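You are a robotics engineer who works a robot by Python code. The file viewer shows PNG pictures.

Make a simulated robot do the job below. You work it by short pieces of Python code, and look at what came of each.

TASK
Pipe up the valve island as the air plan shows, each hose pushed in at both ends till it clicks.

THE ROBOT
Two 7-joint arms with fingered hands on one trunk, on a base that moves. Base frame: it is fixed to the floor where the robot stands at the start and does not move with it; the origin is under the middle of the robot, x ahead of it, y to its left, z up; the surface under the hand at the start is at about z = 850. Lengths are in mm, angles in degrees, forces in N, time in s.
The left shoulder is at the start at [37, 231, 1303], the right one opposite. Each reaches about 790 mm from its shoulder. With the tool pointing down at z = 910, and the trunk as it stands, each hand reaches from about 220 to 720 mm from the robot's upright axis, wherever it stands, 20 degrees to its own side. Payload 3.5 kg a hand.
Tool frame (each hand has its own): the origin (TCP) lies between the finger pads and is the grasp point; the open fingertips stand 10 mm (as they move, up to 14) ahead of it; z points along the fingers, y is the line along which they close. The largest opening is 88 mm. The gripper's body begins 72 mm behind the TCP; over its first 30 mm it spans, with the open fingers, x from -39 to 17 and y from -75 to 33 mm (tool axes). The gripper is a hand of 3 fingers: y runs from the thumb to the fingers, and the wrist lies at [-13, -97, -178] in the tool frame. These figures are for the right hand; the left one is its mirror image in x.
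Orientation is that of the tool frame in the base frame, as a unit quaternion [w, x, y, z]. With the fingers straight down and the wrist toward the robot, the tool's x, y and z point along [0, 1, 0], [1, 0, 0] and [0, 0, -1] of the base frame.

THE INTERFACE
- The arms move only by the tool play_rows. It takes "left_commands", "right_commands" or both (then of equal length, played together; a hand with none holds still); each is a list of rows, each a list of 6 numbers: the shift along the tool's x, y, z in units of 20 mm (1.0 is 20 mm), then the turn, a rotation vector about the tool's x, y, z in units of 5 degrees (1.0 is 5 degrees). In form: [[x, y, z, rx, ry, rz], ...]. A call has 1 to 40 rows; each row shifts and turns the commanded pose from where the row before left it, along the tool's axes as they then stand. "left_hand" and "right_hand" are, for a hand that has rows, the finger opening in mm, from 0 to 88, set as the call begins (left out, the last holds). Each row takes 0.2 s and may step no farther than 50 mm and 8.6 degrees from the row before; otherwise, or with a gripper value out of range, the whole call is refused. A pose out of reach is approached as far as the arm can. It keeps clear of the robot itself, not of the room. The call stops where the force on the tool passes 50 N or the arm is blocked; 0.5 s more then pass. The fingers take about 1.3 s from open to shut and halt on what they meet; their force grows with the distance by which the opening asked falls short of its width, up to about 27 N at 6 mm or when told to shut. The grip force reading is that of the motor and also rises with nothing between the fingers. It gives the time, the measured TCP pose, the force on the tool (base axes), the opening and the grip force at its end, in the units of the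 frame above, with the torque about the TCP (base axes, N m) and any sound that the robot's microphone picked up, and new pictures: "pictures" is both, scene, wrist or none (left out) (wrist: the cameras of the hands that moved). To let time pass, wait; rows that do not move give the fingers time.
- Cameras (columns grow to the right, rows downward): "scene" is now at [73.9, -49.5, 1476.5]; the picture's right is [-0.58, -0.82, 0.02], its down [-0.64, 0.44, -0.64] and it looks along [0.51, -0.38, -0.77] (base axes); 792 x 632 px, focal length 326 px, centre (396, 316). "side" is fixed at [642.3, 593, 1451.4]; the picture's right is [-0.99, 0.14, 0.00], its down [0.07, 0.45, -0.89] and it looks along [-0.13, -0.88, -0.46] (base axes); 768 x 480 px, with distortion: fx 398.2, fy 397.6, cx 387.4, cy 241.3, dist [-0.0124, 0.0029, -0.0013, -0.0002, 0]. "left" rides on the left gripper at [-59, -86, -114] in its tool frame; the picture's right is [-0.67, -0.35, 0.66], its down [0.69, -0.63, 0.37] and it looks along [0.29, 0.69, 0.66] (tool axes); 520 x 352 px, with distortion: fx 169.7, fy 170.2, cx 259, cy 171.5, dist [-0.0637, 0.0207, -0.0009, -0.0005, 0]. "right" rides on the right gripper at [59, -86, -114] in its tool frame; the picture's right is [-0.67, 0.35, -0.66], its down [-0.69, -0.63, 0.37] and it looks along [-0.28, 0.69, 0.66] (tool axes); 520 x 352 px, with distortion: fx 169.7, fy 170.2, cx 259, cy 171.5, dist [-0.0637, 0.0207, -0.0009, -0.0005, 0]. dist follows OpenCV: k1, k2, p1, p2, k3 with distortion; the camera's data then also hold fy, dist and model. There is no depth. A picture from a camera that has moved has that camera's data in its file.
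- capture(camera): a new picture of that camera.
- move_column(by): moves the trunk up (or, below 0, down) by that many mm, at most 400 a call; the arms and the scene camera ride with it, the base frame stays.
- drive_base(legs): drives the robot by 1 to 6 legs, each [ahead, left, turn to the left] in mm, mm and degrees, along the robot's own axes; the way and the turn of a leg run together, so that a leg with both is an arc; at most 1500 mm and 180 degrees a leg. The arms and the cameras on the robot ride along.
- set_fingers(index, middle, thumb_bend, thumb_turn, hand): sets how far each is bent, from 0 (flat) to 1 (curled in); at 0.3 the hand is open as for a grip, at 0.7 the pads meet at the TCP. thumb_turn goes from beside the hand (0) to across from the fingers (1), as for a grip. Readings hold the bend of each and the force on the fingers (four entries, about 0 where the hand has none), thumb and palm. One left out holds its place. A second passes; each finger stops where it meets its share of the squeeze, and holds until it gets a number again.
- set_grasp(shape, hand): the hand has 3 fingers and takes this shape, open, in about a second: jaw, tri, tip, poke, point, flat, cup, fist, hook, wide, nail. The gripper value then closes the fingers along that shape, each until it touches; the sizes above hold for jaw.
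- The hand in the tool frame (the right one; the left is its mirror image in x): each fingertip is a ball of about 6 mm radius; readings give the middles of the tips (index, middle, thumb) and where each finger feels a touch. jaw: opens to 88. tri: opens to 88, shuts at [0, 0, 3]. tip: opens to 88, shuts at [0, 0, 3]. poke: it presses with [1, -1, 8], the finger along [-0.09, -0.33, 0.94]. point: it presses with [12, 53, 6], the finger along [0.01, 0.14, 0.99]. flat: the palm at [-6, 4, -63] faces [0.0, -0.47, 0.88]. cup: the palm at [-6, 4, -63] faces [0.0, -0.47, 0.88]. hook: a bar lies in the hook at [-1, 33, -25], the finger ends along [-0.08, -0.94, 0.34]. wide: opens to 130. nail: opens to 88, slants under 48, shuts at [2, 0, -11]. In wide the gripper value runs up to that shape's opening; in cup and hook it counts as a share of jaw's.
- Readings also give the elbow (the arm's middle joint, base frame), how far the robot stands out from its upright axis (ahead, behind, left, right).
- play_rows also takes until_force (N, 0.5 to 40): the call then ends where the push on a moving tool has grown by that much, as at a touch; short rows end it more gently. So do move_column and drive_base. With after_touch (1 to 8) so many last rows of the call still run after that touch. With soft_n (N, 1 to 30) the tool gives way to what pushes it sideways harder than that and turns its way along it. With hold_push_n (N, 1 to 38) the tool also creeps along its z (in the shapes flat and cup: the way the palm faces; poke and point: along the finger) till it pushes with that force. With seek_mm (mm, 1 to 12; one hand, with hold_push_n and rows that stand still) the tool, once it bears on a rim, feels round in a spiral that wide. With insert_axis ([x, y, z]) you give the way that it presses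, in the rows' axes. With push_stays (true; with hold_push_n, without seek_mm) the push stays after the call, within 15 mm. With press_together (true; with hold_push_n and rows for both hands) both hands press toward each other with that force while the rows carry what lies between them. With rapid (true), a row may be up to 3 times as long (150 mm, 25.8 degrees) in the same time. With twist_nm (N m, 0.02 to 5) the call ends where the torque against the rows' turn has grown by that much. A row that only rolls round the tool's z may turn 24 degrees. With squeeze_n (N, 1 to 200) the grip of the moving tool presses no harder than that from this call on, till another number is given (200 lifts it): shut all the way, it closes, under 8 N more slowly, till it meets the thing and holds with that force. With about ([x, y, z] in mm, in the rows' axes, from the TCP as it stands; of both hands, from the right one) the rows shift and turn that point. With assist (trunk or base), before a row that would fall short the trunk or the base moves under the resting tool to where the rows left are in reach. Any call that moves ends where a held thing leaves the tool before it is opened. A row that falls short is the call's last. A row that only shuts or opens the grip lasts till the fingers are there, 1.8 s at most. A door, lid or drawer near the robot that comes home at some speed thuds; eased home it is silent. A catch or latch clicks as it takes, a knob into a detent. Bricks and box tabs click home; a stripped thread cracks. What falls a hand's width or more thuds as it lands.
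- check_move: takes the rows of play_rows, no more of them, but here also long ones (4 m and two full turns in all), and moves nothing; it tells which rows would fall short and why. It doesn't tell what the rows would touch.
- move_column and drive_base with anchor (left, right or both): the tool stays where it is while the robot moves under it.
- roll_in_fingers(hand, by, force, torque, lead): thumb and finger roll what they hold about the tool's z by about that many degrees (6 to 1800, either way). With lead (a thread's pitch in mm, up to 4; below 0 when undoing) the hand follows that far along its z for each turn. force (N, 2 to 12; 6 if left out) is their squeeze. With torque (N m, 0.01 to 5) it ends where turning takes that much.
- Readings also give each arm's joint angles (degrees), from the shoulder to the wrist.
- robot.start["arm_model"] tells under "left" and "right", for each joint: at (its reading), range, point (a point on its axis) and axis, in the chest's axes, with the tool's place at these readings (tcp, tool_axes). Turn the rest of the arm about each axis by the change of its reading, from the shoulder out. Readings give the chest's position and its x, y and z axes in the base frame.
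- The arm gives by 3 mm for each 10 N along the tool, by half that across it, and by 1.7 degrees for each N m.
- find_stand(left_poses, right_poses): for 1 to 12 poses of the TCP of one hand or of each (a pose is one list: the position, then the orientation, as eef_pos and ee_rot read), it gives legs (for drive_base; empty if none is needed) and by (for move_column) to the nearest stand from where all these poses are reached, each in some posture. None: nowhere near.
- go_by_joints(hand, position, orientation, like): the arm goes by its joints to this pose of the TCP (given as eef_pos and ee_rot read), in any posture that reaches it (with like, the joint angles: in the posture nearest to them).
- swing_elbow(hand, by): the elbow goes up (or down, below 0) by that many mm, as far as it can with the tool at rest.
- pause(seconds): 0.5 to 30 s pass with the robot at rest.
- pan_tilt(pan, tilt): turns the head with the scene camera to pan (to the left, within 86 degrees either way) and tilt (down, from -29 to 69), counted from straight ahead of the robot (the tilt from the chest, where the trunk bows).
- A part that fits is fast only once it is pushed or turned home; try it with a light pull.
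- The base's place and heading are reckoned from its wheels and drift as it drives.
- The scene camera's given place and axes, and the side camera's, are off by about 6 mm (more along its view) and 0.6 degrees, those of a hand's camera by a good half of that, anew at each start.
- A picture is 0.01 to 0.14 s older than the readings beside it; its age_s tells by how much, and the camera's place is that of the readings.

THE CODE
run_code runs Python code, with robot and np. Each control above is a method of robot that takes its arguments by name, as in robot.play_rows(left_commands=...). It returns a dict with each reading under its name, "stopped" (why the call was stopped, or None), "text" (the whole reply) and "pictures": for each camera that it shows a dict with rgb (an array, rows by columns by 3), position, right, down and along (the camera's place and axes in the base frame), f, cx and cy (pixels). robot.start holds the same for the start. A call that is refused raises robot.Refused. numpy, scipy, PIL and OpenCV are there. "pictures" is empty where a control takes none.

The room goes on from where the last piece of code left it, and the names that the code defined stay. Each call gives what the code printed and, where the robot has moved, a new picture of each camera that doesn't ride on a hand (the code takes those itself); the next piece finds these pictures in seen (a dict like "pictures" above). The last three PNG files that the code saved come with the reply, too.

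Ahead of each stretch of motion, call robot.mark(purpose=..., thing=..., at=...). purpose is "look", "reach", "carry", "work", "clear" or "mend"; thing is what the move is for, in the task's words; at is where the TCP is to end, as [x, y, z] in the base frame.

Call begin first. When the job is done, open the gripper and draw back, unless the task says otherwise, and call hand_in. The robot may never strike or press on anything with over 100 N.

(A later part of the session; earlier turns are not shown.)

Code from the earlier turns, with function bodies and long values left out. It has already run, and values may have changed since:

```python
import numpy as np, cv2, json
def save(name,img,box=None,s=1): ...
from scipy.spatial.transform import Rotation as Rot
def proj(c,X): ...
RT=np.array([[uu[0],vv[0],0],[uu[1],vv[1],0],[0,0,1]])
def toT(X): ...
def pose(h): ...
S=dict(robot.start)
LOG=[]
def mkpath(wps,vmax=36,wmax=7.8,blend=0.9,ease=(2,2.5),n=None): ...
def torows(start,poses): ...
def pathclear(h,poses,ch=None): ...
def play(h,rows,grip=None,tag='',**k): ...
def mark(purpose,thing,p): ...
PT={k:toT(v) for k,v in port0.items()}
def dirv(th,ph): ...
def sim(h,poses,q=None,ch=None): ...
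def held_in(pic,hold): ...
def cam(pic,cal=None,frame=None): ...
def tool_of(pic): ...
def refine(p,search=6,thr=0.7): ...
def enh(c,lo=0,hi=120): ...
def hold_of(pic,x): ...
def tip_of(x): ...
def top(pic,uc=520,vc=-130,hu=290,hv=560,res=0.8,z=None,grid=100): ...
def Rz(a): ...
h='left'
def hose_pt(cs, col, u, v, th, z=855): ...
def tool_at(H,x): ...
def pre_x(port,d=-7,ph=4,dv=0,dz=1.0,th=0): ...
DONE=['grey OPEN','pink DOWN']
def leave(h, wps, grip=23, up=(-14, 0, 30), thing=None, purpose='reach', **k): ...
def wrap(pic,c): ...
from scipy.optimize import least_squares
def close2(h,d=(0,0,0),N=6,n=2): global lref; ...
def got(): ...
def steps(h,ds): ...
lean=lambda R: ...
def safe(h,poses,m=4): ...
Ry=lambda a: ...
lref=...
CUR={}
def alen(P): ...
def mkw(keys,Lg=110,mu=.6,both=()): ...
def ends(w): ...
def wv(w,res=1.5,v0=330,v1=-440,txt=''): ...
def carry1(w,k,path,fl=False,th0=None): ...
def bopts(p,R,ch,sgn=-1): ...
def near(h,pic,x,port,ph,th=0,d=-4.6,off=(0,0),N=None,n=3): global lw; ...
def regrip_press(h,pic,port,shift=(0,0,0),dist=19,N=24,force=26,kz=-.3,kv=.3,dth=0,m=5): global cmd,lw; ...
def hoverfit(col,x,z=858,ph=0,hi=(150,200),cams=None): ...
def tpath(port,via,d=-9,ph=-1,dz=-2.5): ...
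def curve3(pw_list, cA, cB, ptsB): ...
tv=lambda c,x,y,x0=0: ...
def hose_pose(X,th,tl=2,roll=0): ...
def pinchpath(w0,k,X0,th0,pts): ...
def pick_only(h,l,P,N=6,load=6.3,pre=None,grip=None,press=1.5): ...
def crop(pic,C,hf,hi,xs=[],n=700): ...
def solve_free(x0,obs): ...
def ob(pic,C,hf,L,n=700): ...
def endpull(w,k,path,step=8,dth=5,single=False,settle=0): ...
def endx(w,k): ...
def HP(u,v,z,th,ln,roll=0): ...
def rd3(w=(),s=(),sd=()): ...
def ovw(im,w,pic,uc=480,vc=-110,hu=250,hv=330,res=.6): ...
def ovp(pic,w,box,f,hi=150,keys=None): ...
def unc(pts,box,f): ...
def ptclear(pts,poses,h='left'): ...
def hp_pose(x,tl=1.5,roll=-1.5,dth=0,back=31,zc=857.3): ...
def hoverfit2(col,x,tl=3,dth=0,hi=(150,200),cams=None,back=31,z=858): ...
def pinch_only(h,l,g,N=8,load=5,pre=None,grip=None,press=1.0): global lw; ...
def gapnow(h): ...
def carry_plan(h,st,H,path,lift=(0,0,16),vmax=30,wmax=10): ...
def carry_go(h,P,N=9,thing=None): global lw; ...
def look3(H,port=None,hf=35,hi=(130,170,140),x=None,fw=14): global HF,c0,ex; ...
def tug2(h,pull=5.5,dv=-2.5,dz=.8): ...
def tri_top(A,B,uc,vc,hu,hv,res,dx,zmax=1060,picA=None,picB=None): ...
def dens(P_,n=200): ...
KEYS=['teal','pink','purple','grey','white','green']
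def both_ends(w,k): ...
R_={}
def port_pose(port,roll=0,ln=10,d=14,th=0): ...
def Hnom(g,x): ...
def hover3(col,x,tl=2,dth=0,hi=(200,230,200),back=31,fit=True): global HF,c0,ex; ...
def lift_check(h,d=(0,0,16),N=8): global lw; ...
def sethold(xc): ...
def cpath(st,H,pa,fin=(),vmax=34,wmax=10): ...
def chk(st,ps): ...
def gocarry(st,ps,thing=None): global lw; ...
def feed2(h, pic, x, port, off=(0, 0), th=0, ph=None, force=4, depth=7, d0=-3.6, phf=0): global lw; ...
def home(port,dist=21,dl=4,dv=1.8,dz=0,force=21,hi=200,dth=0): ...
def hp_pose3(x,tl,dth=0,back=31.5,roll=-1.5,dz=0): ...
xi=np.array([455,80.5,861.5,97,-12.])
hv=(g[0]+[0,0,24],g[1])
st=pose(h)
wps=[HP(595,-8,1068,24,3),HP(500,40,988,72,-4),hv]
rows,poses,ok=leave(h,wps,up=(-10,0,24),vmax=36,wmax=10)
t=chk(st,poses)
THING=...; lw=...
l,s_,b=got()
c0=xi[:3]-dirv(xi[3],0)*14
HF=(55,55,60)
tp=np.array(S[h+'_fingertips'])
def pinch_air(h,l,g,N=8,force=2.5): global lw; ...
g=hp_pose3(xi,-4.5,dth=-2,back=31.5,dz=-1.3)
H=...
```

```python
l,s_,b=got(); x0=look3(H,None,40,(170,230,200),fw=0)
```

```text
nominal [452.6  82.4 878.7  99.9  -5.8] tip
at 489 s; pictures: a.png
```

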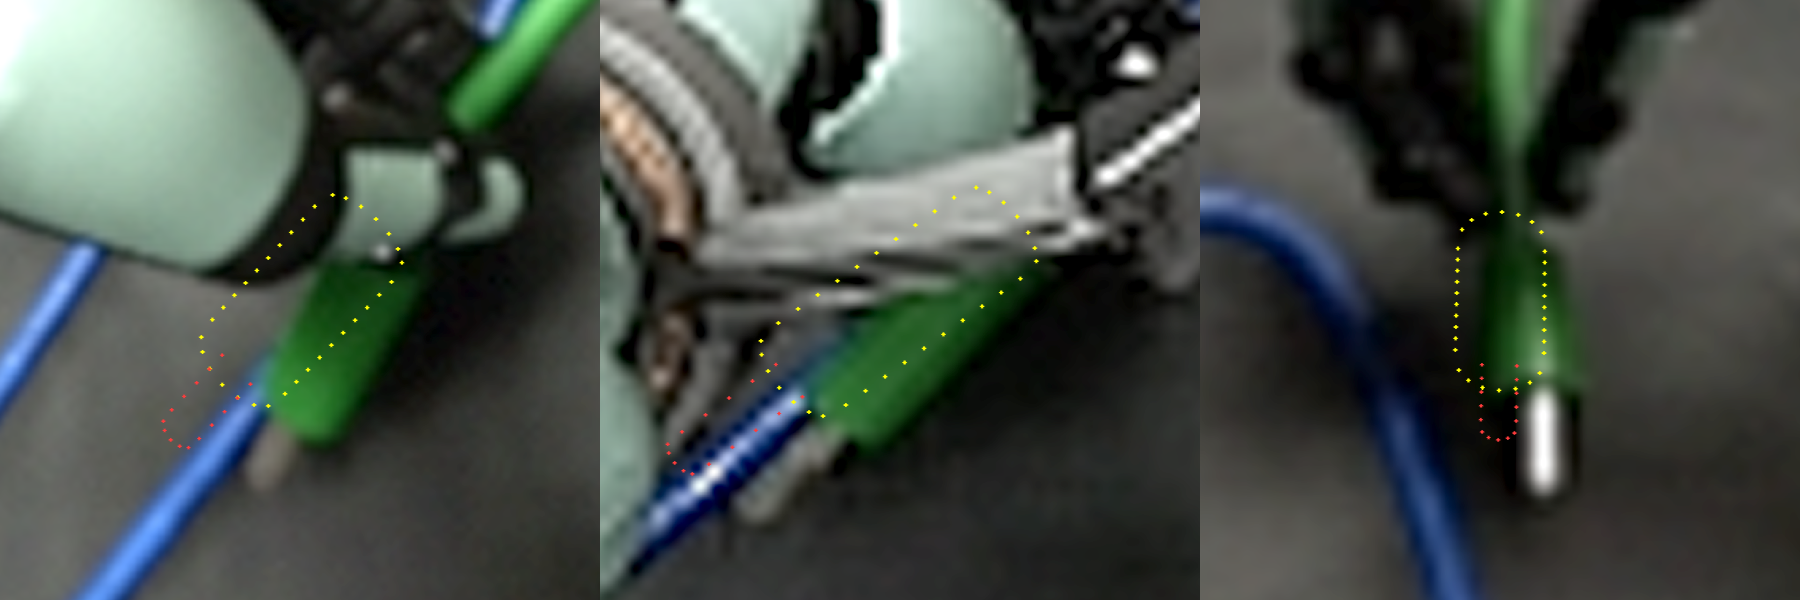

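```python
obs=rd3(w=[('pt',257,482,28,.6),('pt',292,420,13,.8),('ln',365,290,.7)],s=[('pt',748,512,28,.9),('pt',835,432,13,.9),('ln',930,350,.8)],sd=[('pt',1543,490,28,.9),('pt',1538,385,13,1),('ln',1522,260,.8)])
xc=solve_free(x0,obs); H,st=sethold(xc)
CUR['white']=np.array([(681,-171,903),(615,-166,897),(567,-150,891),(530,-125,884),(495,-98,880),(468,-76,880),(452,-66,892),(456,-58,912),(485,-52,935),(540,-45,970),(600,-37,1005),(645,-32,1024),(681,-31,1028)],float)
CUR['green']=np.array([(457,67,864),(462,30,870),(466,-15,882),(465,-65,892),(452,-110,890),(432,-150,882),(410,-172,868),(388,-165,856),(365,-125,854),(335,-65,854),(303,0,854),(276,50,858)],float)
CUR['pink']=np.array([(681,-241,903),(650,-236,899),(624,-215,891),(612,-180,880),(613,-140,871),(620,-98,872),(636,-55,865),(633,-26,858),(612,-16,862),(572,-36,870),(531,-68,874),(499,-100,866),(467,-120,859),(440,-130,857),(421,-134,858)],float)
print([round(alen(CUR[k])) for k in ('white','green','pink')])
W0=mkw(KEYS,Lg=140,mu=.7,both=('teal','purple','grey','white')); W0.muh=.7
for i in range(8): W0.step()
ims=[wv(W0,1.3,200,-300,'now')]; print(ends(W0))
for nm,pa in dict(a=[(465,100,895,95),(530,135,925,50),(620,113,915,6),(693,111,903,0)],b=[(455,160,890,100),(500,230,910,70),(600,160,915,-10),(650,111,905,0),(693,111,903,0)]).items():
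    w=carry1(W0,'green',pa); R_[nm]=w; print(nm,ends(w)); ims.append(wv(w,1.3,200,-300,nm))
save('a.png',np.hstack(ims))
```

```text
x [447.   82.7 874.  103.5 -19.4] sd [0.4 0.4 0.6 1.2 1.7] res [-1.6  0.4 -0.  -1.4 -0.3  0.7  1.8  1.7 -0.6 -1.3 -0.4 -1.1 -0.2  2.6  1.6]
hold [ 32.6 -11.4   9.4] [ 1.  -0.1  0.2]
[547, 534, 523]
{'pink': [410, -148, 858, -157], 'green': [271, 60, 858, 126]}
a {'pink': [394, -41, 859, 178], 'green': [251, 96, 858, 157]}
b {'pink': [396, -12, 862, 162], 'green': [247, 107, 858, 155]}
at 489 s; pictures: a.png
```

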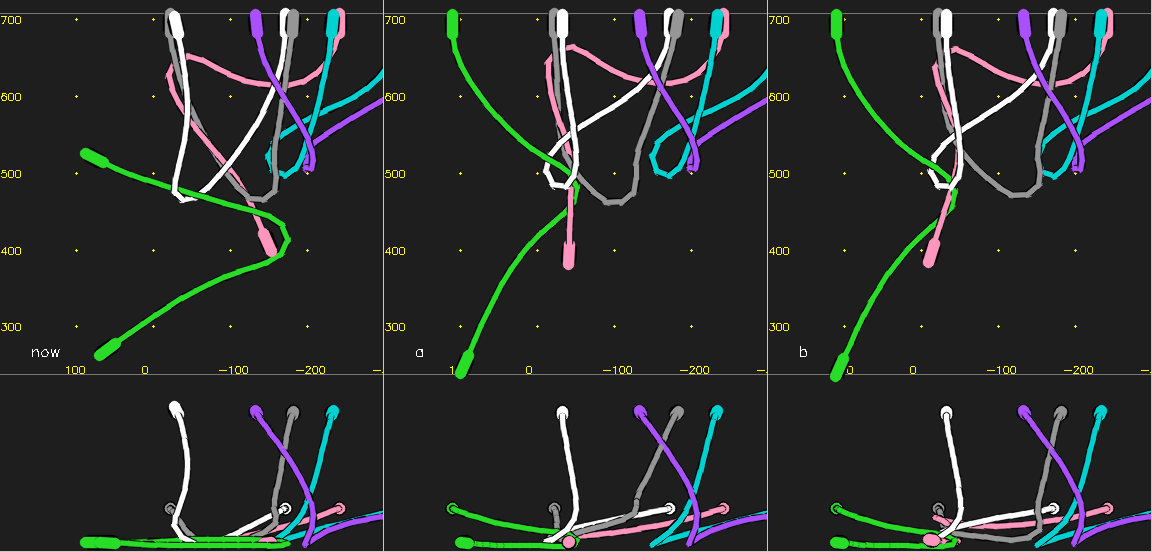

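```python
port='SUCK'
pa=[(458,104,897,98,-14),(530,136,922,56,-4),(620,114,912,8,2),pre_x(port,d=-12,th=0,ph=3,dz=0)]
fin=[pre_x(port,d=-4,th=0,ph=2,dz=0),pre_x(port,d=6,th=0,ph=0,dz=0),pre_x(port,d=16,th=0,ph=0,dz=0)]
ps,ok=cpath(st,H,pa,fin,vmax=28,wmax=9); d=sim(h,ps+[tool_at(H,w) for w in fin]); print(np.round(d['Q']).astype(int)[::2].tolist()); print(chk(st,ps+[tool_at(H,w) for w in fin])[:500]); print(pathclear(h,[tool_at(H,w) for w in fin]))
```

```text
15 err 0.000 arm 62(row 17) hand 24 self 149 limit 6 q4min 55 q6min 0 dq 17 end [5, 86, -53, 56, -25, 58, 30] lean 17.7
  clear (51, 'table', 6) wrist 64.7 
[[-44, 25, 16, 126, 26, -66, 68], [-48, 37, 18, 126, 33, -61, 59], [-53, 51, 17, 121, 39, -46, 44], [-58, 66, 15, 114, 45, -26, 27], [-59, 86, 4, 105, 46, 0, 14], [-39, 99, -24, 94, 30, 22, 14], [-13, 94, -44, 77, -5, 39, 25], [-6, 90, -48, 68, -15, 47, 25], [2, 87, -52, 60, -23, 56, 30]]
every row is in reach
left fingertips at the last pose, as now bent (base frame): [[642.0, -172.0, 897.0], [656.0, -178.0, 900.0], [655.0, -162.0, 899.0]]
((25, 'island', 2), (25, 'island', 2))
at 489 s; pictures: scene, side
```

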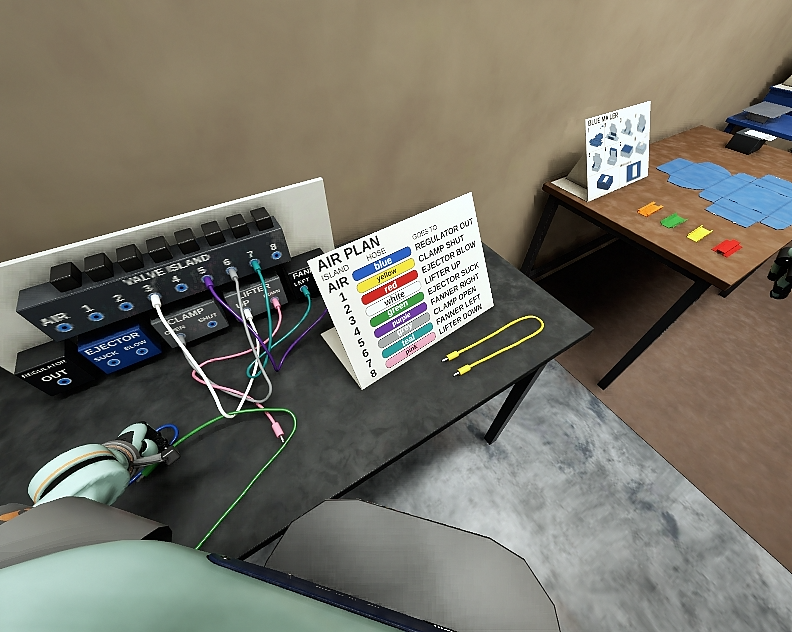

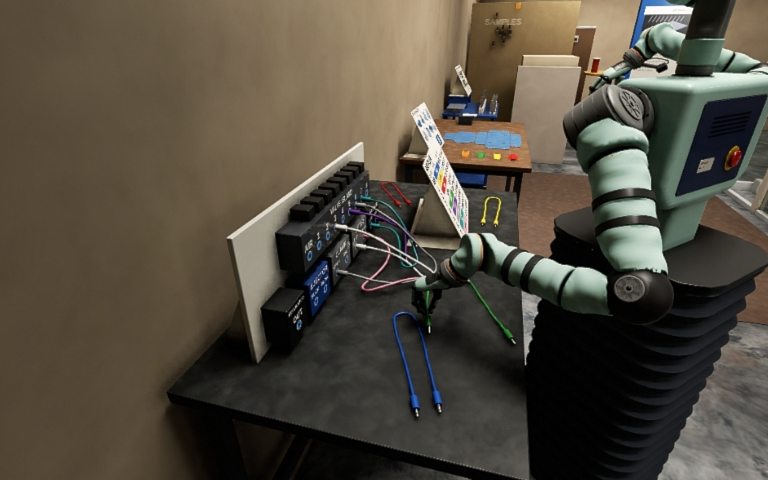

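```python
if ok: gocarry(st,ps)
```

```text
left T [633.2 107.3 899.6] q [ -7.  90. -47.  69. -14.  47.  25.] elbow [ 406.  208. 1286.] F [-0.3  0.6  0. ] w 0.0 gf 7.7 t 493.6
   {"left joints allow a turn about the tool's z of": [190.0, -280.0]}
  F [0.0, 0.0, 0.0] tips [[-5.9, 3.5, 4.3], [8.8, 1.8, 5.3], [-0.5, -11.5, 3.8]] touch-tip [None, None, None]
  gap 14.3 None
at 494 s; pictures: scene, side
```

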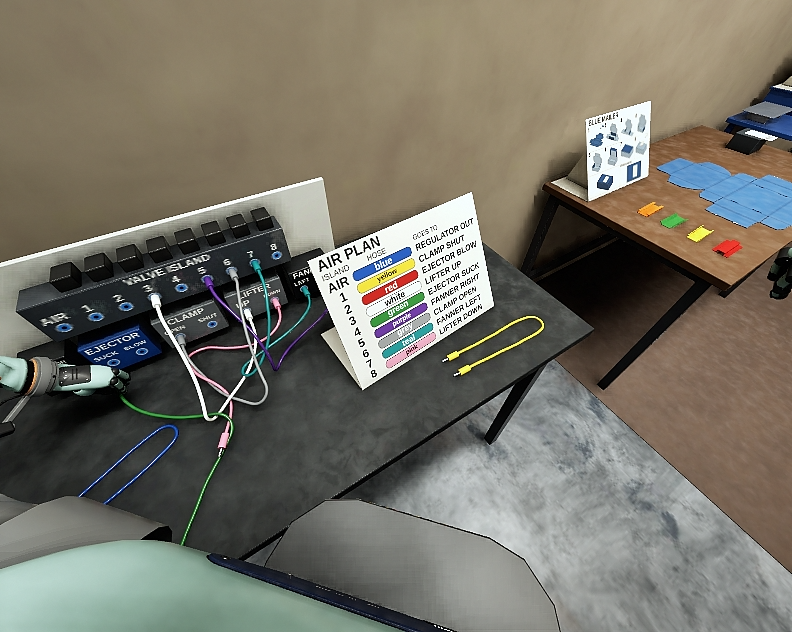

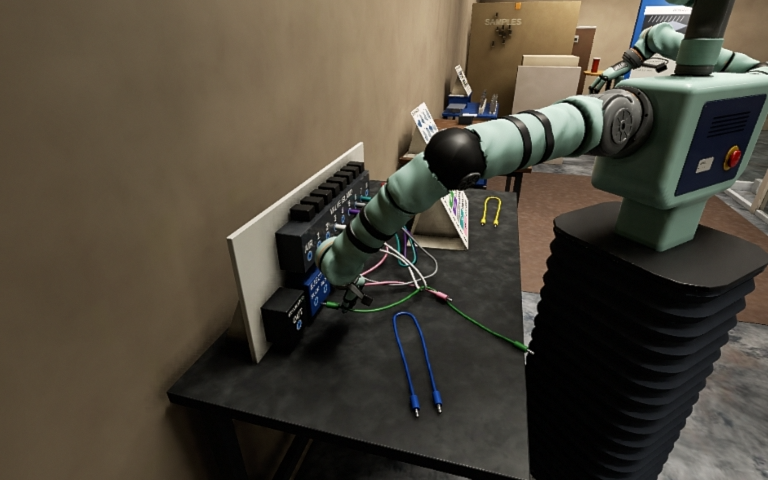

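```python
l,s_,b=got(); x0=look3(H,port,hi=(150,200,170))
```

```text
nominal [668.7 113.4 901.    0.4   3. ] tip [-11.4   2.6  -0.4]
at 494 s; pictures: a.png
```

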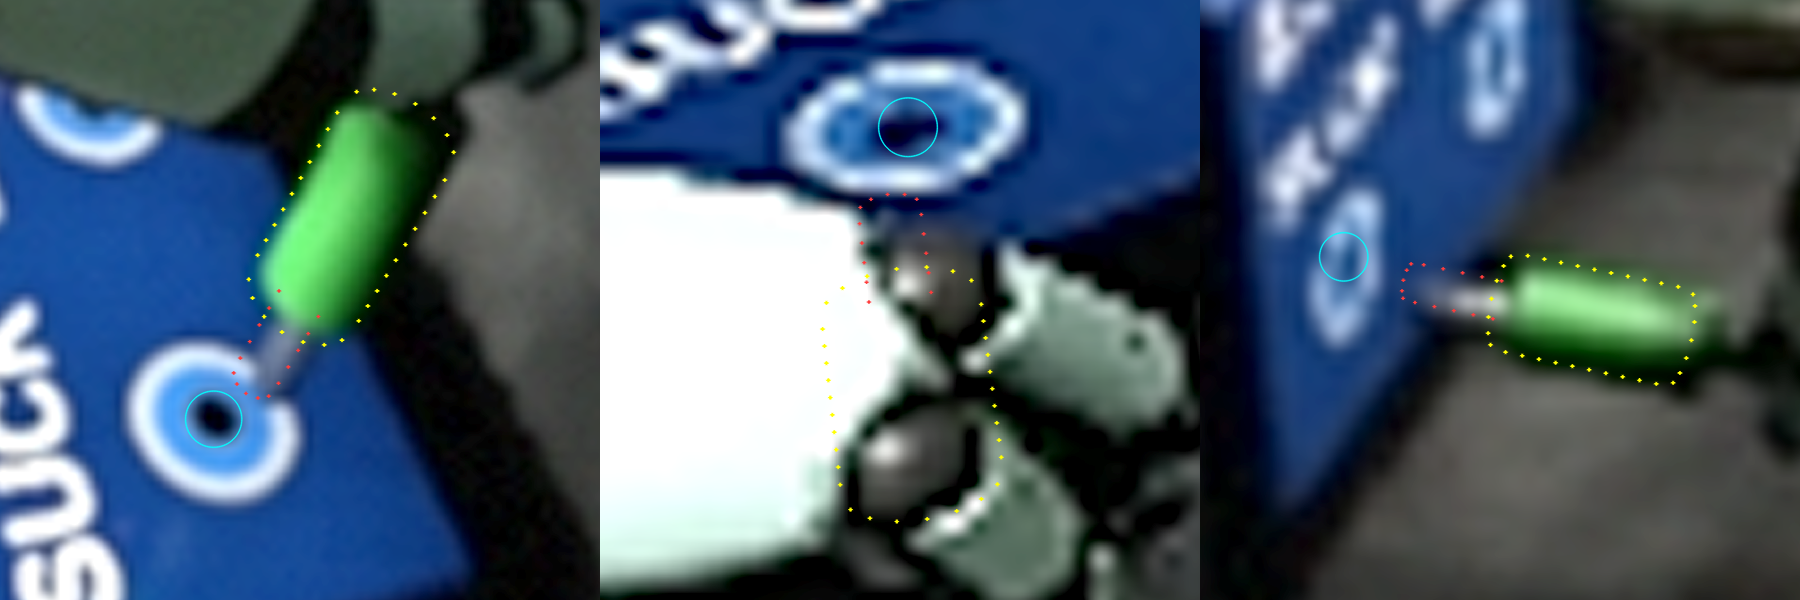

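```python
def solve_p(x0,obs,sig=(2,1.3,1.3,3,3)):
    def res(x):
        a=dirv(x[3],x[4]); r=list((x-x0)/np.array(sig))
        for o in obs:
            c=o[1]; k=np.linalg.norm(x[:3]-c['position'])/c['f']
            if o[0]=='pt': r+=list((proj(c,x[:3]+o[2]*a)[0]-o[3])*k/o[4])
            else: A,B=proj(c,np.array([x[:3],x[:3]+10*a])); t=(B-A)/np.linalg.norm(B-A); r.append((t[0]*(o[2][1]-A[1])-t[1]*(o[2][0]-A[0]))*k/o[3])
        return np.array(r)
    s=least_squares(res,np.array(x0,float)); print('x',s.x.round(1),'d',(s.x-x0).round(1),'res',s.fun[5:].round(1),'tip',(tip_of(s.x)-PT[port]).round(1)); return s.x
obs=rd3(w=[('pt',264,388,28,.7),('pt',298,315,13,.8),('ln',283,350,.4),('ln',385,160,.6)],sd=[('pt',1422,285,28,1.3),('ln',1475,291,.5),('pt',1512,296,13,1.),('ln',1600,307,.6),('pt',1712,324,-13,1.)])
x=solve_p(x0,obs); mark('work','green hose into EJECTOR SUCK',PT[port]+[-45,0,0]); hold=near(h,l,x,port,2,th=0,d=-4.2,off=(0,0))
```

```text
x [665.8 115.2 903.4   4.3   2.7] d [-2.9  1.8  2.4  3.9 -0.2] res [-1.1  0.5  0.9 -2.5 -1.2 -2.  -0.6  0.1  1.3  0.8  0.9  2.  -2.9  0.8] tip [-14.4   6.3   1.9]
  clear (44, 'island', 2) wrist 48.3 
left T [641.2 104.9 898.7] q [ -2.  88. -50.  62. -22.  55.  24.] elbow [ 409.  201. 1273.] F [ 0.2 -0.7  0.2] w 0.0 gf 8.2 t 494.7
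   {"left joints allow a turn about the tool's z of": [190.0, -280.0]}
  F [0.0, 0.0, 0.0] tips [[-5.9, 3.5, 4.3], [8.8, 1.8, 5.3], [-0.5, -11.5, 3.8]] touch-tip [None, None, None]
at 495 s; pictures: scene, side
```

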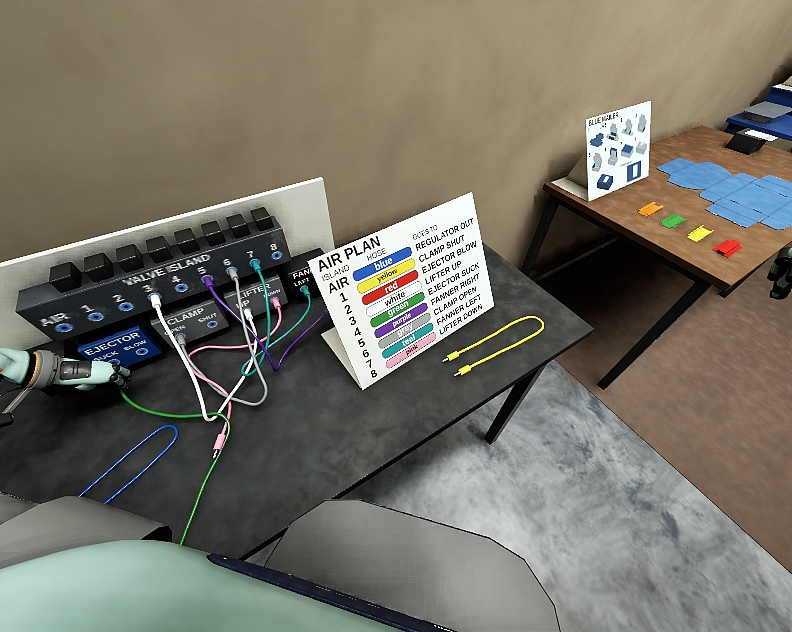

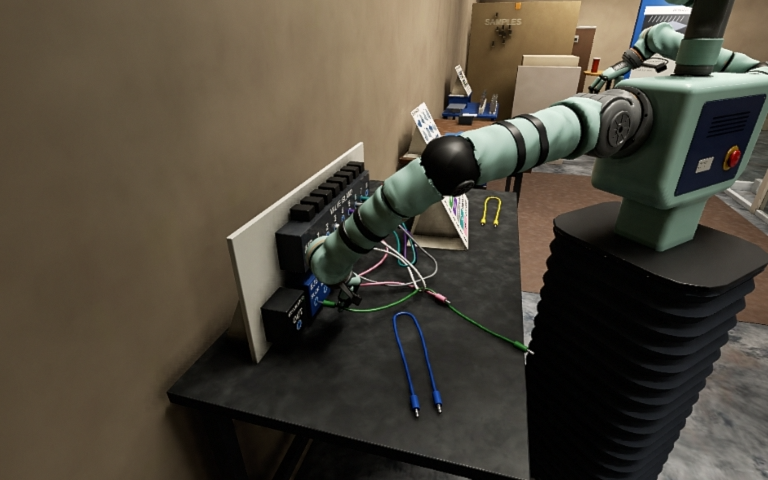

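```python
l,s_,b=got(); x0=look3(hold,port,hf=26,hi=(150,200,170))
```

```text
nominal [675.9 110.8 902.3  -0.    2. ] tip [-4.3 -0.2  0.4]
at 495 s; pictures: a.png
```

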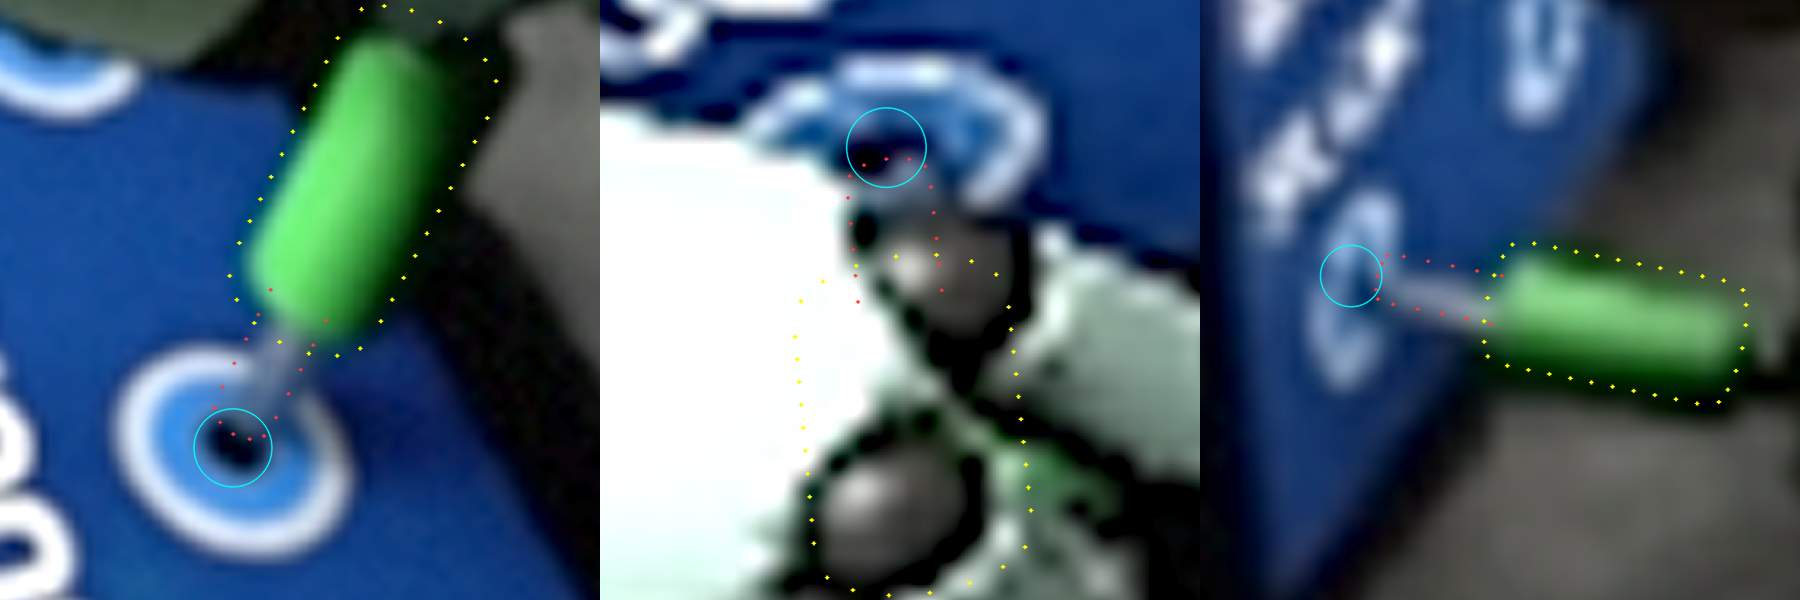

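```python
obs=rd3(w=[('pt',252,412,28,.8),('pt',295,325,13,.8),('ln',272,370,.4),('ln',395,110,.6)],s=[('ln',900,185,.8)],sd=[('pt',1385,278,28,1.3),('ln',1440,287,.5),('pt',1497,295,13,1.),('ln',1600,308,.6),('pt',1740,326,-13,1.)])
x=solve_p(x0,obs); hold,d=feed2(h,l,x,port,ph=2,force=4,depth=7,phf=0)
```

```text
x [676.6 110.8 903.   -0.2  -0.8] d [ 0.7 -0.   0.7 -0.2 -2.8] res [-0.6  0.6  0.6 -3.1 -0.9 -1.3  0.8 -0.4  0.2  0.7  0.6  0.6  1.4 -2.8  0.9] tip [-3.5 -0.3 -0.3]
  clear (35, 'island', 2) wrist 41.7 
left T [645.9 104.8 896.5] q [ -2.  87. -49.  62. -20.  53.  22.] elbow [ 409.  201. 1269.] F [-3.8  0.1 -0.6] w 0.0 gf 7.6 t 496.5
  STOPPED stopped in row 7 (left hand): the force on the tool changed by as much as was asked; the commanded pose now lies on the row's line, as far along as the tool got
   {"left joints allow a turn about the tool's z of": [190.0, -280.0], 'stopped in row 7 (left hand)': "the force on the tool changed by as much as was asked; the commanded pose now lies on the row's line, as far along as the tool got"}
  tip at [-0.8 -0.5 -0.9] None F [-3.8  0.1 -0.6] lean 18.6
  F [0.0, 0.0, 0.0] tips [[-6.1, 4.9, 3.9], [8.8, 1.8, 5.3], [-0.8, -10.3, 3.4]] touch-tip [None, None, None]
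at 497 s; pictures: scene, side
```

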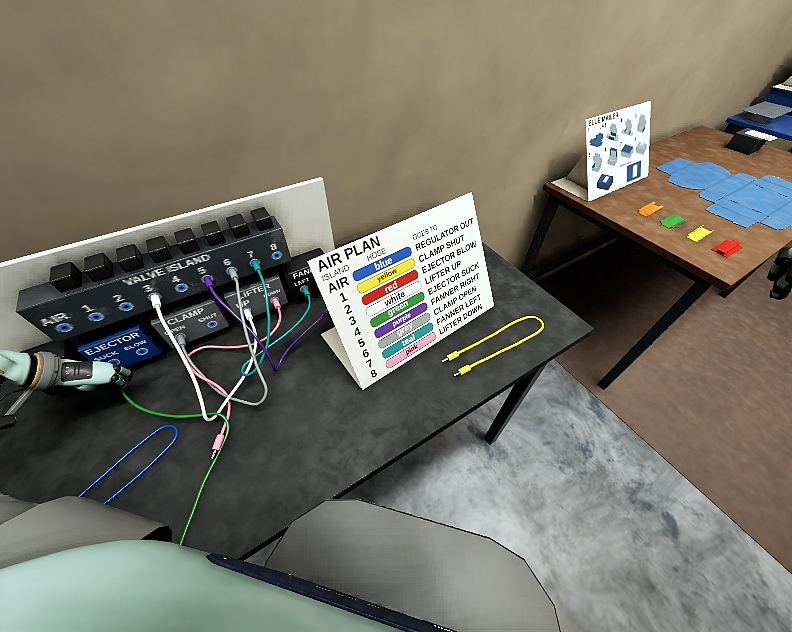

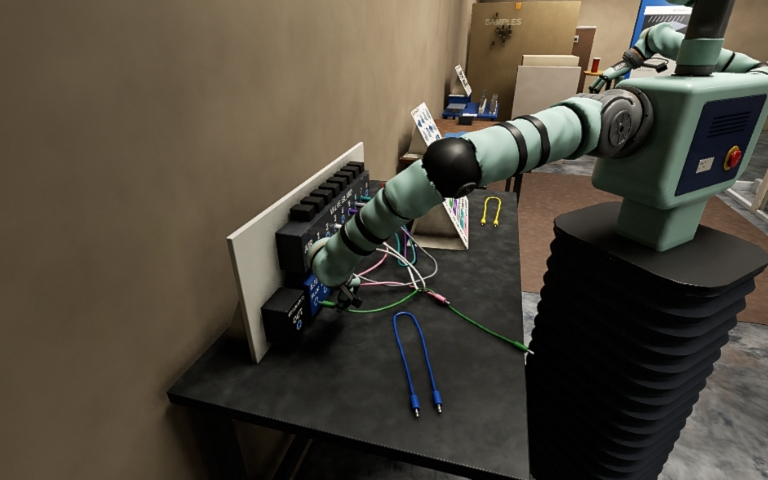

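```python
l,s_,b=got(); x0=look3(hold,port,hf=30,hi=(150,200,170))
```

```text
nominal [679.3 110.6 901.5  -0.1   0.9] tip [-0.8 -0.5 -0.9]
at 497 s; pictures: a.png
```

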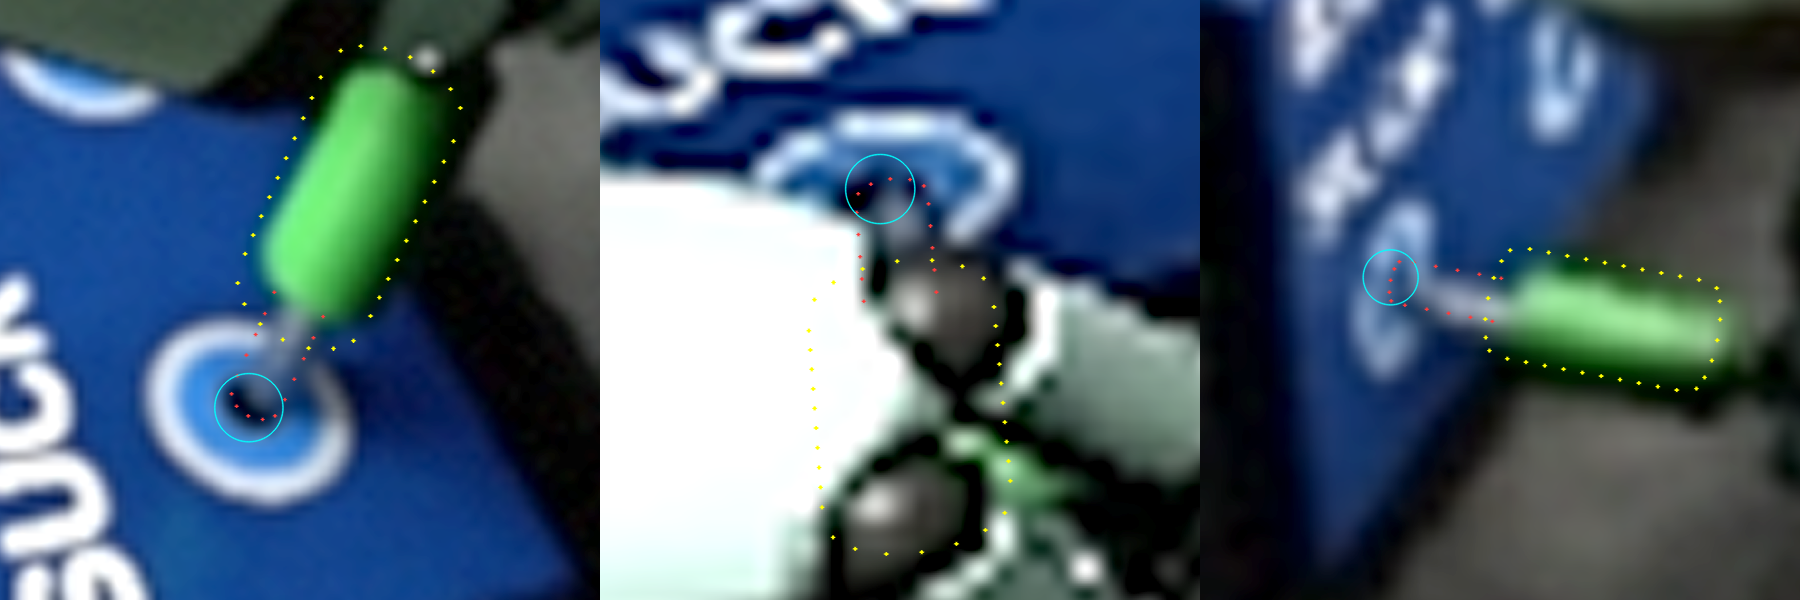

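```python
obs=rd3(w=[('pt',260,390,28,.8),('pt',300,312,13,.8),('ln',280,352,.4),('ln',392,110,.6)],s=[('pt',897,212,28,.6)],sd=[('ln',1440,289,.5),('pt',1510,298,13,1.),('ln',1600,310,.6)])
x=solve_p(x0,obs,sig=(2,2,2,3,3))
def refeed(dv,dz,back=2.5,n=9,force=4,step=1.3):
    global lw
    r=play(h,steps(h,[(-back,dv*.4,dz*.4),(0,dv*.6,dz*.6)]+[(step,0,0)]*3+[(2,0,0)]*(n-5)),until_force=force+0,pictures='wrist'); lw=wrap(r['pictures'][h],h); refine(lw); print('F',(np.array(S[h+'_ft_force'])@RT).round(1),'tip',(tip_of(held_in(lw,hold))-PT[port]).round(1))
```

```text
x [678.6 112.1 902.8  -3.1  -2.6] d [-0.7  1.5  1.3 -3.  -3.5] res [ 0.3  0.1  0.6 -2.3 -0.2 -1.  -0.7 -1.6  0.5 -0.   0.6  1.6] tip [-1.6 -0.4 -1.3]
at 497 s; pictures: none, as the robot has not moved
```

```python
def refeed(dv,dz,back=2.5,n=4,force=4,step=1.3):
    global lw
    play(h,steps(h,[(-back,dv*.4,dz*.4),(0,dv*.6,dz*.6)]))
    r=play(h,steps(h,[(step,0,0)]*3+[(2,0,0)]*n),until_force=force,pictures='wrist'); lw=wrap(r['pictures'][h],h); refine(lw); print('F',(np.array(S[h+'_ft_force'])@RT).round(1),'tip',(tip_of(held_in(lw,hold))-PT[port]).round(1))
hold=hold_of(l,x); refeed(1.0,1.8,back=3)
```

```text
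left T [644.8 106.1 897.8] q [ -3.  88. -49.  63. -20.  53.  23.] elbow [ 412.  201. 1274.] F [-0.2  0.  -0.9] w 0.0 gf 7.7 t 497.2
   {"left joints allow a turn about the tool's z of": [190.0, -280.0]}
left T [650.8 106.6 898. ] q [ -1.  87. -50.  60. -22.  55.  23.] elbow [ 412.  199. 1267.] F [-3.2 -0.7 -0.1] w 0.0 gf 7.9 t 499.1
  STOPPED stopped in row 7 (left hand): the force on the tool changed by as much as was asked; the commanded pose now lies on the row's line, as far along as the tool got
   {"left joints allow a turn about the tool's z of": [190.0, -280.0], 'stopped in row 7 (left hand)': "the force on the tool changed by as much as was asked; the commanded pose now lies on the row's line, as far along as the tool got"}
F [-3.2 -0.7 -0.1] tip [ 3.5  1.4 -0.9]
at 499 s; pictures: scene, side
```

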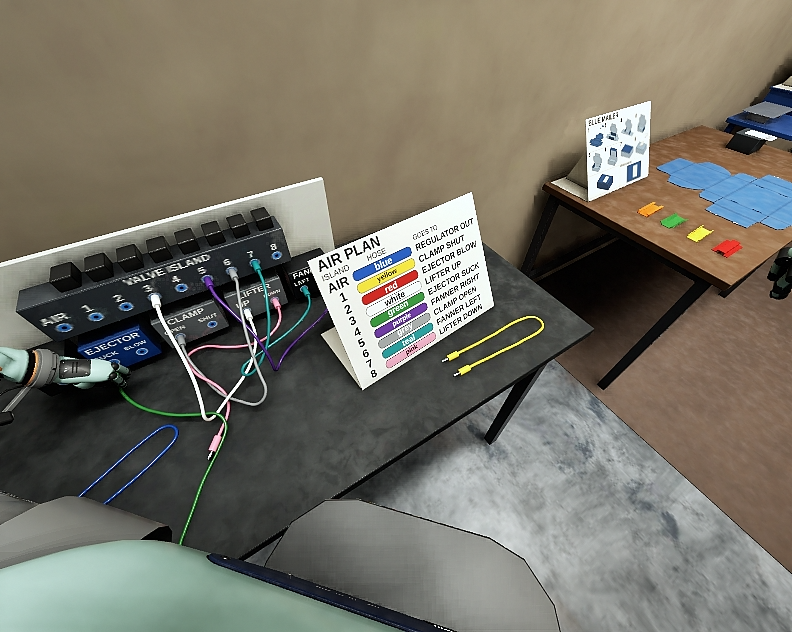

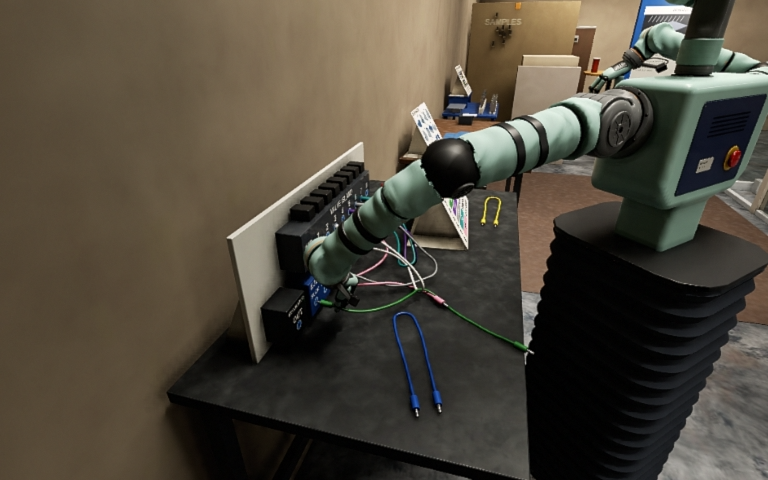

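```python
l,s_,b=got(); x0=look3(hold,port,hf=30,hi=(150,200,170))
```

```text
nominal [683.7 113.9 903.5  -3.1  -3.1] tip [ 3.5  1.4 -0.9]
at 499 s; pictures: a.png
```

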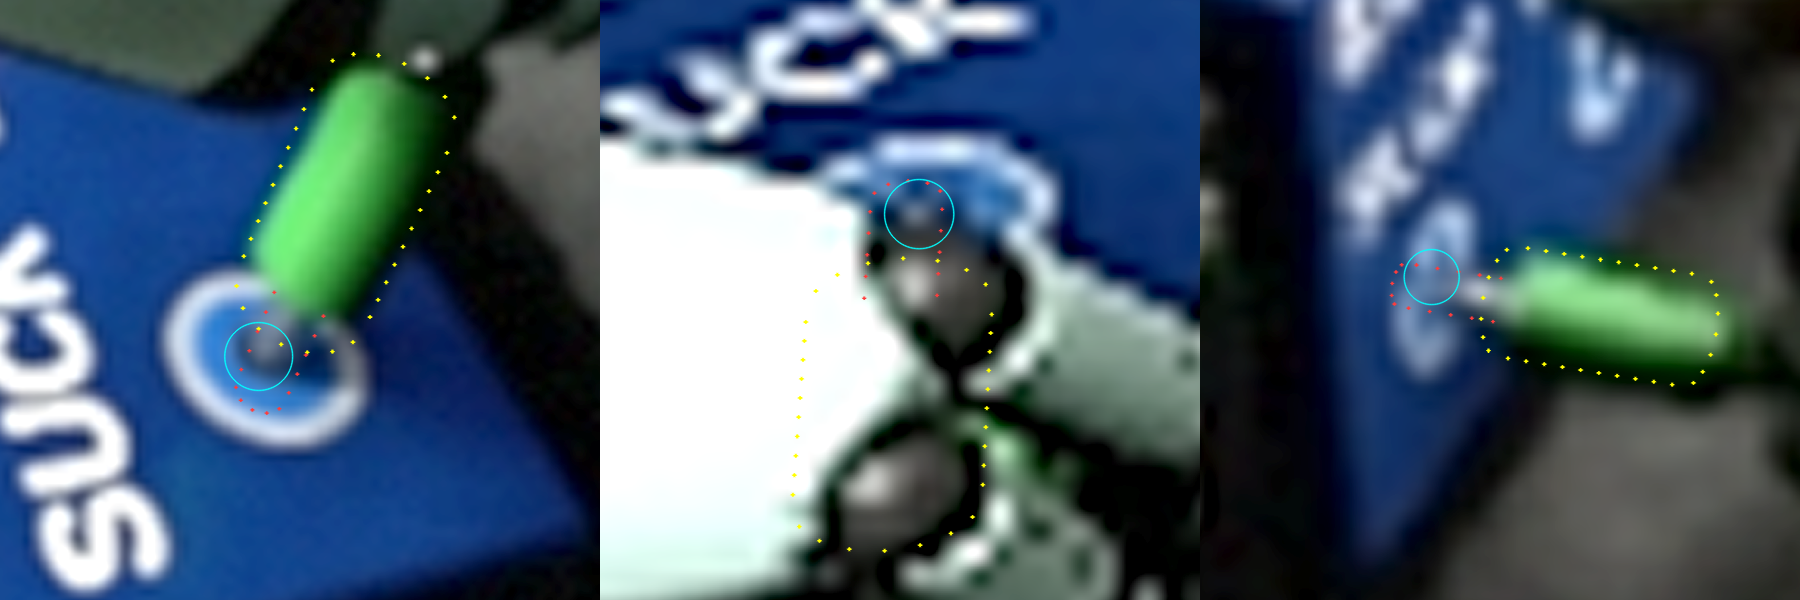

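```python
def pinchoff(pic,port):
    p,R=tool_of(pic); tp=np.array(S[h+'_fingertips']); c=(.57*tp[0]+.43*tp[1]+tp[2])/2; a=R.T@[1,0,0]; o=p+R@c-PT[port]; print('pinch-port',o.round(1),'axis in tool',a.round(2)); return o
o=pinchoff(l,port)
for i in (-1,):
    pass
for i,(tag,r) in enumerate(LOG[-40:]):
    if r.get('heard')=='snap':
        p=np.ravel(toT(np.array(r['left_eef_pos']))); R=RT.T@Rot.from_quat(np.roll(r['left_ee_rot'],-1)).as_matrix(); tp=np.array(r['left_fingertips']); c=(.57*tp[0]+.43*tp[1]+tp[2])/2; print((p+R@c).round(1))
```

```text
pinch-port [-55.1  -1.   -9. ] axis in tool [ 0.9 -0.2  0.3]
[ 665.9 -130.8 1026. ]
[ 666.8 -179.9 1027.4]
[ 668.6  -34.7 1025.1]
at 499 s; pictures: none, as the robot has not moved
```

```python
def swing(h,pic,port,dph,dth=0,fwd=2.,n=3,force=5):
    global lw
    st=tool_of(pic); c=PT[port]+[0,0,0]; ps=[]
    for k in range(1,n+1):
        Q=Rz(dth*k/n)@Ry(dph*k/n); ps.append((c+Q@(st[0]-c)+[fwd*k/n,0,0],Q@st[1]))
    print('  lean',round(lean(st[1]),1),'->',round(lean(ps[-1][1]),1),'move',(ps[-1][0]-st[0]).round(1))
    if not safe(h,ps): return
    return st,ps
st,ps=swing(h,l,port,-6.5)
```

```text
lean 18.1 -> 11.6 move [1.8 0.  6.5]
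  clear (23, 'island', 2) wrist 28.1
at 499 s; pictures: none, as the robot has not moved
```

```python
r=play(h,torows(st,ps),pictures='wrist'); lw=wrap(r['pictures'][h],h); refine(lw); l=lw; o=pinchoff(l,port); print('F',(np.array(S[h+'_ft_force'])@RT).round(1))
print(home(port,dist=22,dl=1,dv=float(np.clip(1-o[1],-1,3)),dz=float(np.clip(-2.6-o[2],-2,2)),hi=150))
```

```text
left T [651.7 106.4 903.5] q [  6.  85. -54.  54. -29.  65.  28.] elbow [ 423.  187. 1264.] F [-5.1 -1.1 -1. ] w 0.0 gf 8.1 t 500.2
   {"left joints allow a turn about the tool's z of": [200.0, -260.0]}
pinch-port [-54.6  -2.   -1.4] axis in tool [ 1.  -0.2  0.2]
F [-5.1 -1.1 -1. ]
  lean + 1.0 wrist 17.8 (6, 'island', 2)
left T [663.3 107.4 904.4] q [ 10.  82. -56.  46. -33.  71.  26.] elbow [ 427.  175. 1249.] F [-13.7  -2.    0.5] w 0.0 gf 27.4 t 502.6
  STOPPED stopped in row 8 (left hand): the force on the tool changed by as much as was asked; the commanded pose now lies on the row's line, as far along as the tool got
   {'left_touch': [None, [14.2, -1.7, 4.8], None], "left joints allow a turn about the tool's z of": [200.0, -260.0], 'heard': 'snap', 'stopped in row 8 (left hand)': "the force on the tool changed by as much as was asked; the commanded pose now lies on the row's line, as far along as the tool got"}
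  F [0.0, 1.1, 0.0] tips [[-5.0, 4.5, 3.8], [9.9, -0.3, 4.0], [-1.1, -9.2, 4.3]] touch-tip [None, [4.3, -1.4, 0.8], None]
heard snap F [-13.7  -2.    0.5] M [16. 62.  0.] moved [11.3  1.8 -0.9]
left T [657.9 106.4 904.9] q [  6.  85. -54.  53. -29.  65.  27.] elbow [ 423.  185. 1263.] F [ 8.9  0.2 -0.4] w 0.0 gf 26.7 t 503.6
   {'left_mean force': [6.47, -2.73, 1.23], 'right_mean force': [-0.15, 0.02, 0.23], "left joints allow a turn about the tool's z of": [200.0, -260.0]}
  pull [7.  0.1 1.2] None
True
at 504 s; pictures: scene, side, b.png
```

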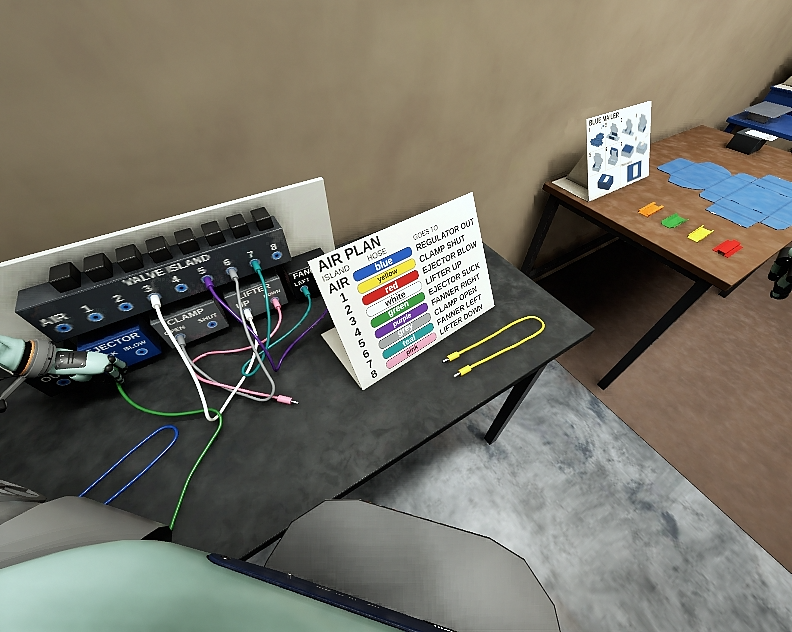

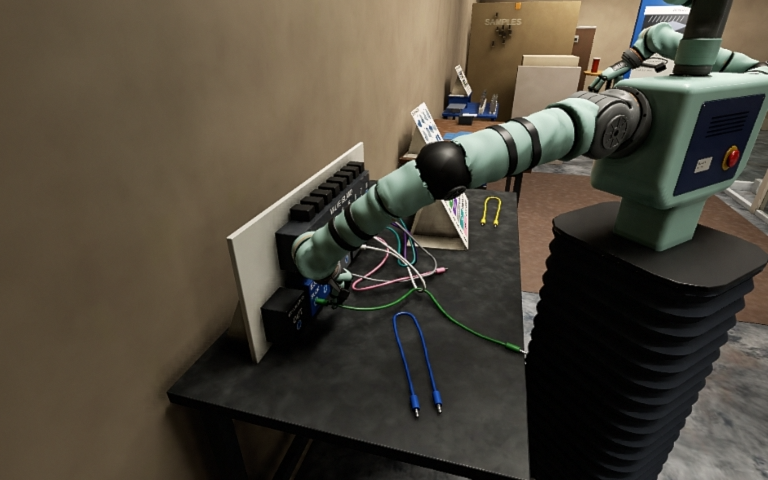

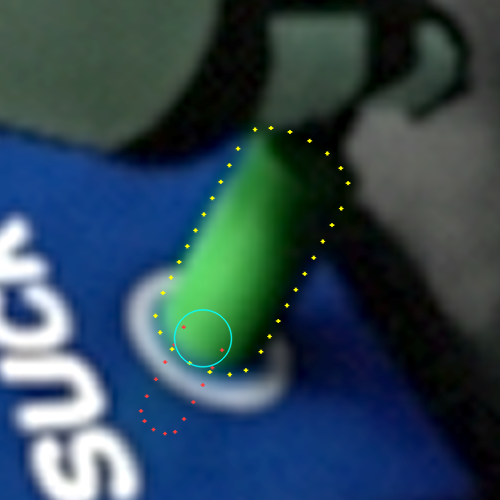

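```python
DONE.append('green SUCK'); l,s_,b=got()
save('a.png',np.hstack([top(s_,480,-50,250,250,.56),top(b,480,-50,250,250,.56)]))
save('c.png',np.hstack([cv2.resize(enh(cam(s_),0,230)['rgb'][300:480,150:330],None,fx=4.8,fy=4.8,interpolation=cv2.INTER_CUBIC),cv2.resize(enh(cam(b),0,200)['rgb'][200:344,340:495],None,fx=6,fy=6,interpolation=cv2.INTER_CUBIC)[:,:930]]))
save('b.png',cv2.resize(enh(cam(l),0,170)['rgb'],None,fx=3,fy=3,interpolation=cv2.INTER_CUBIC))
```

```text
at 504 s; pictures: a.png, c.png, b.png
```

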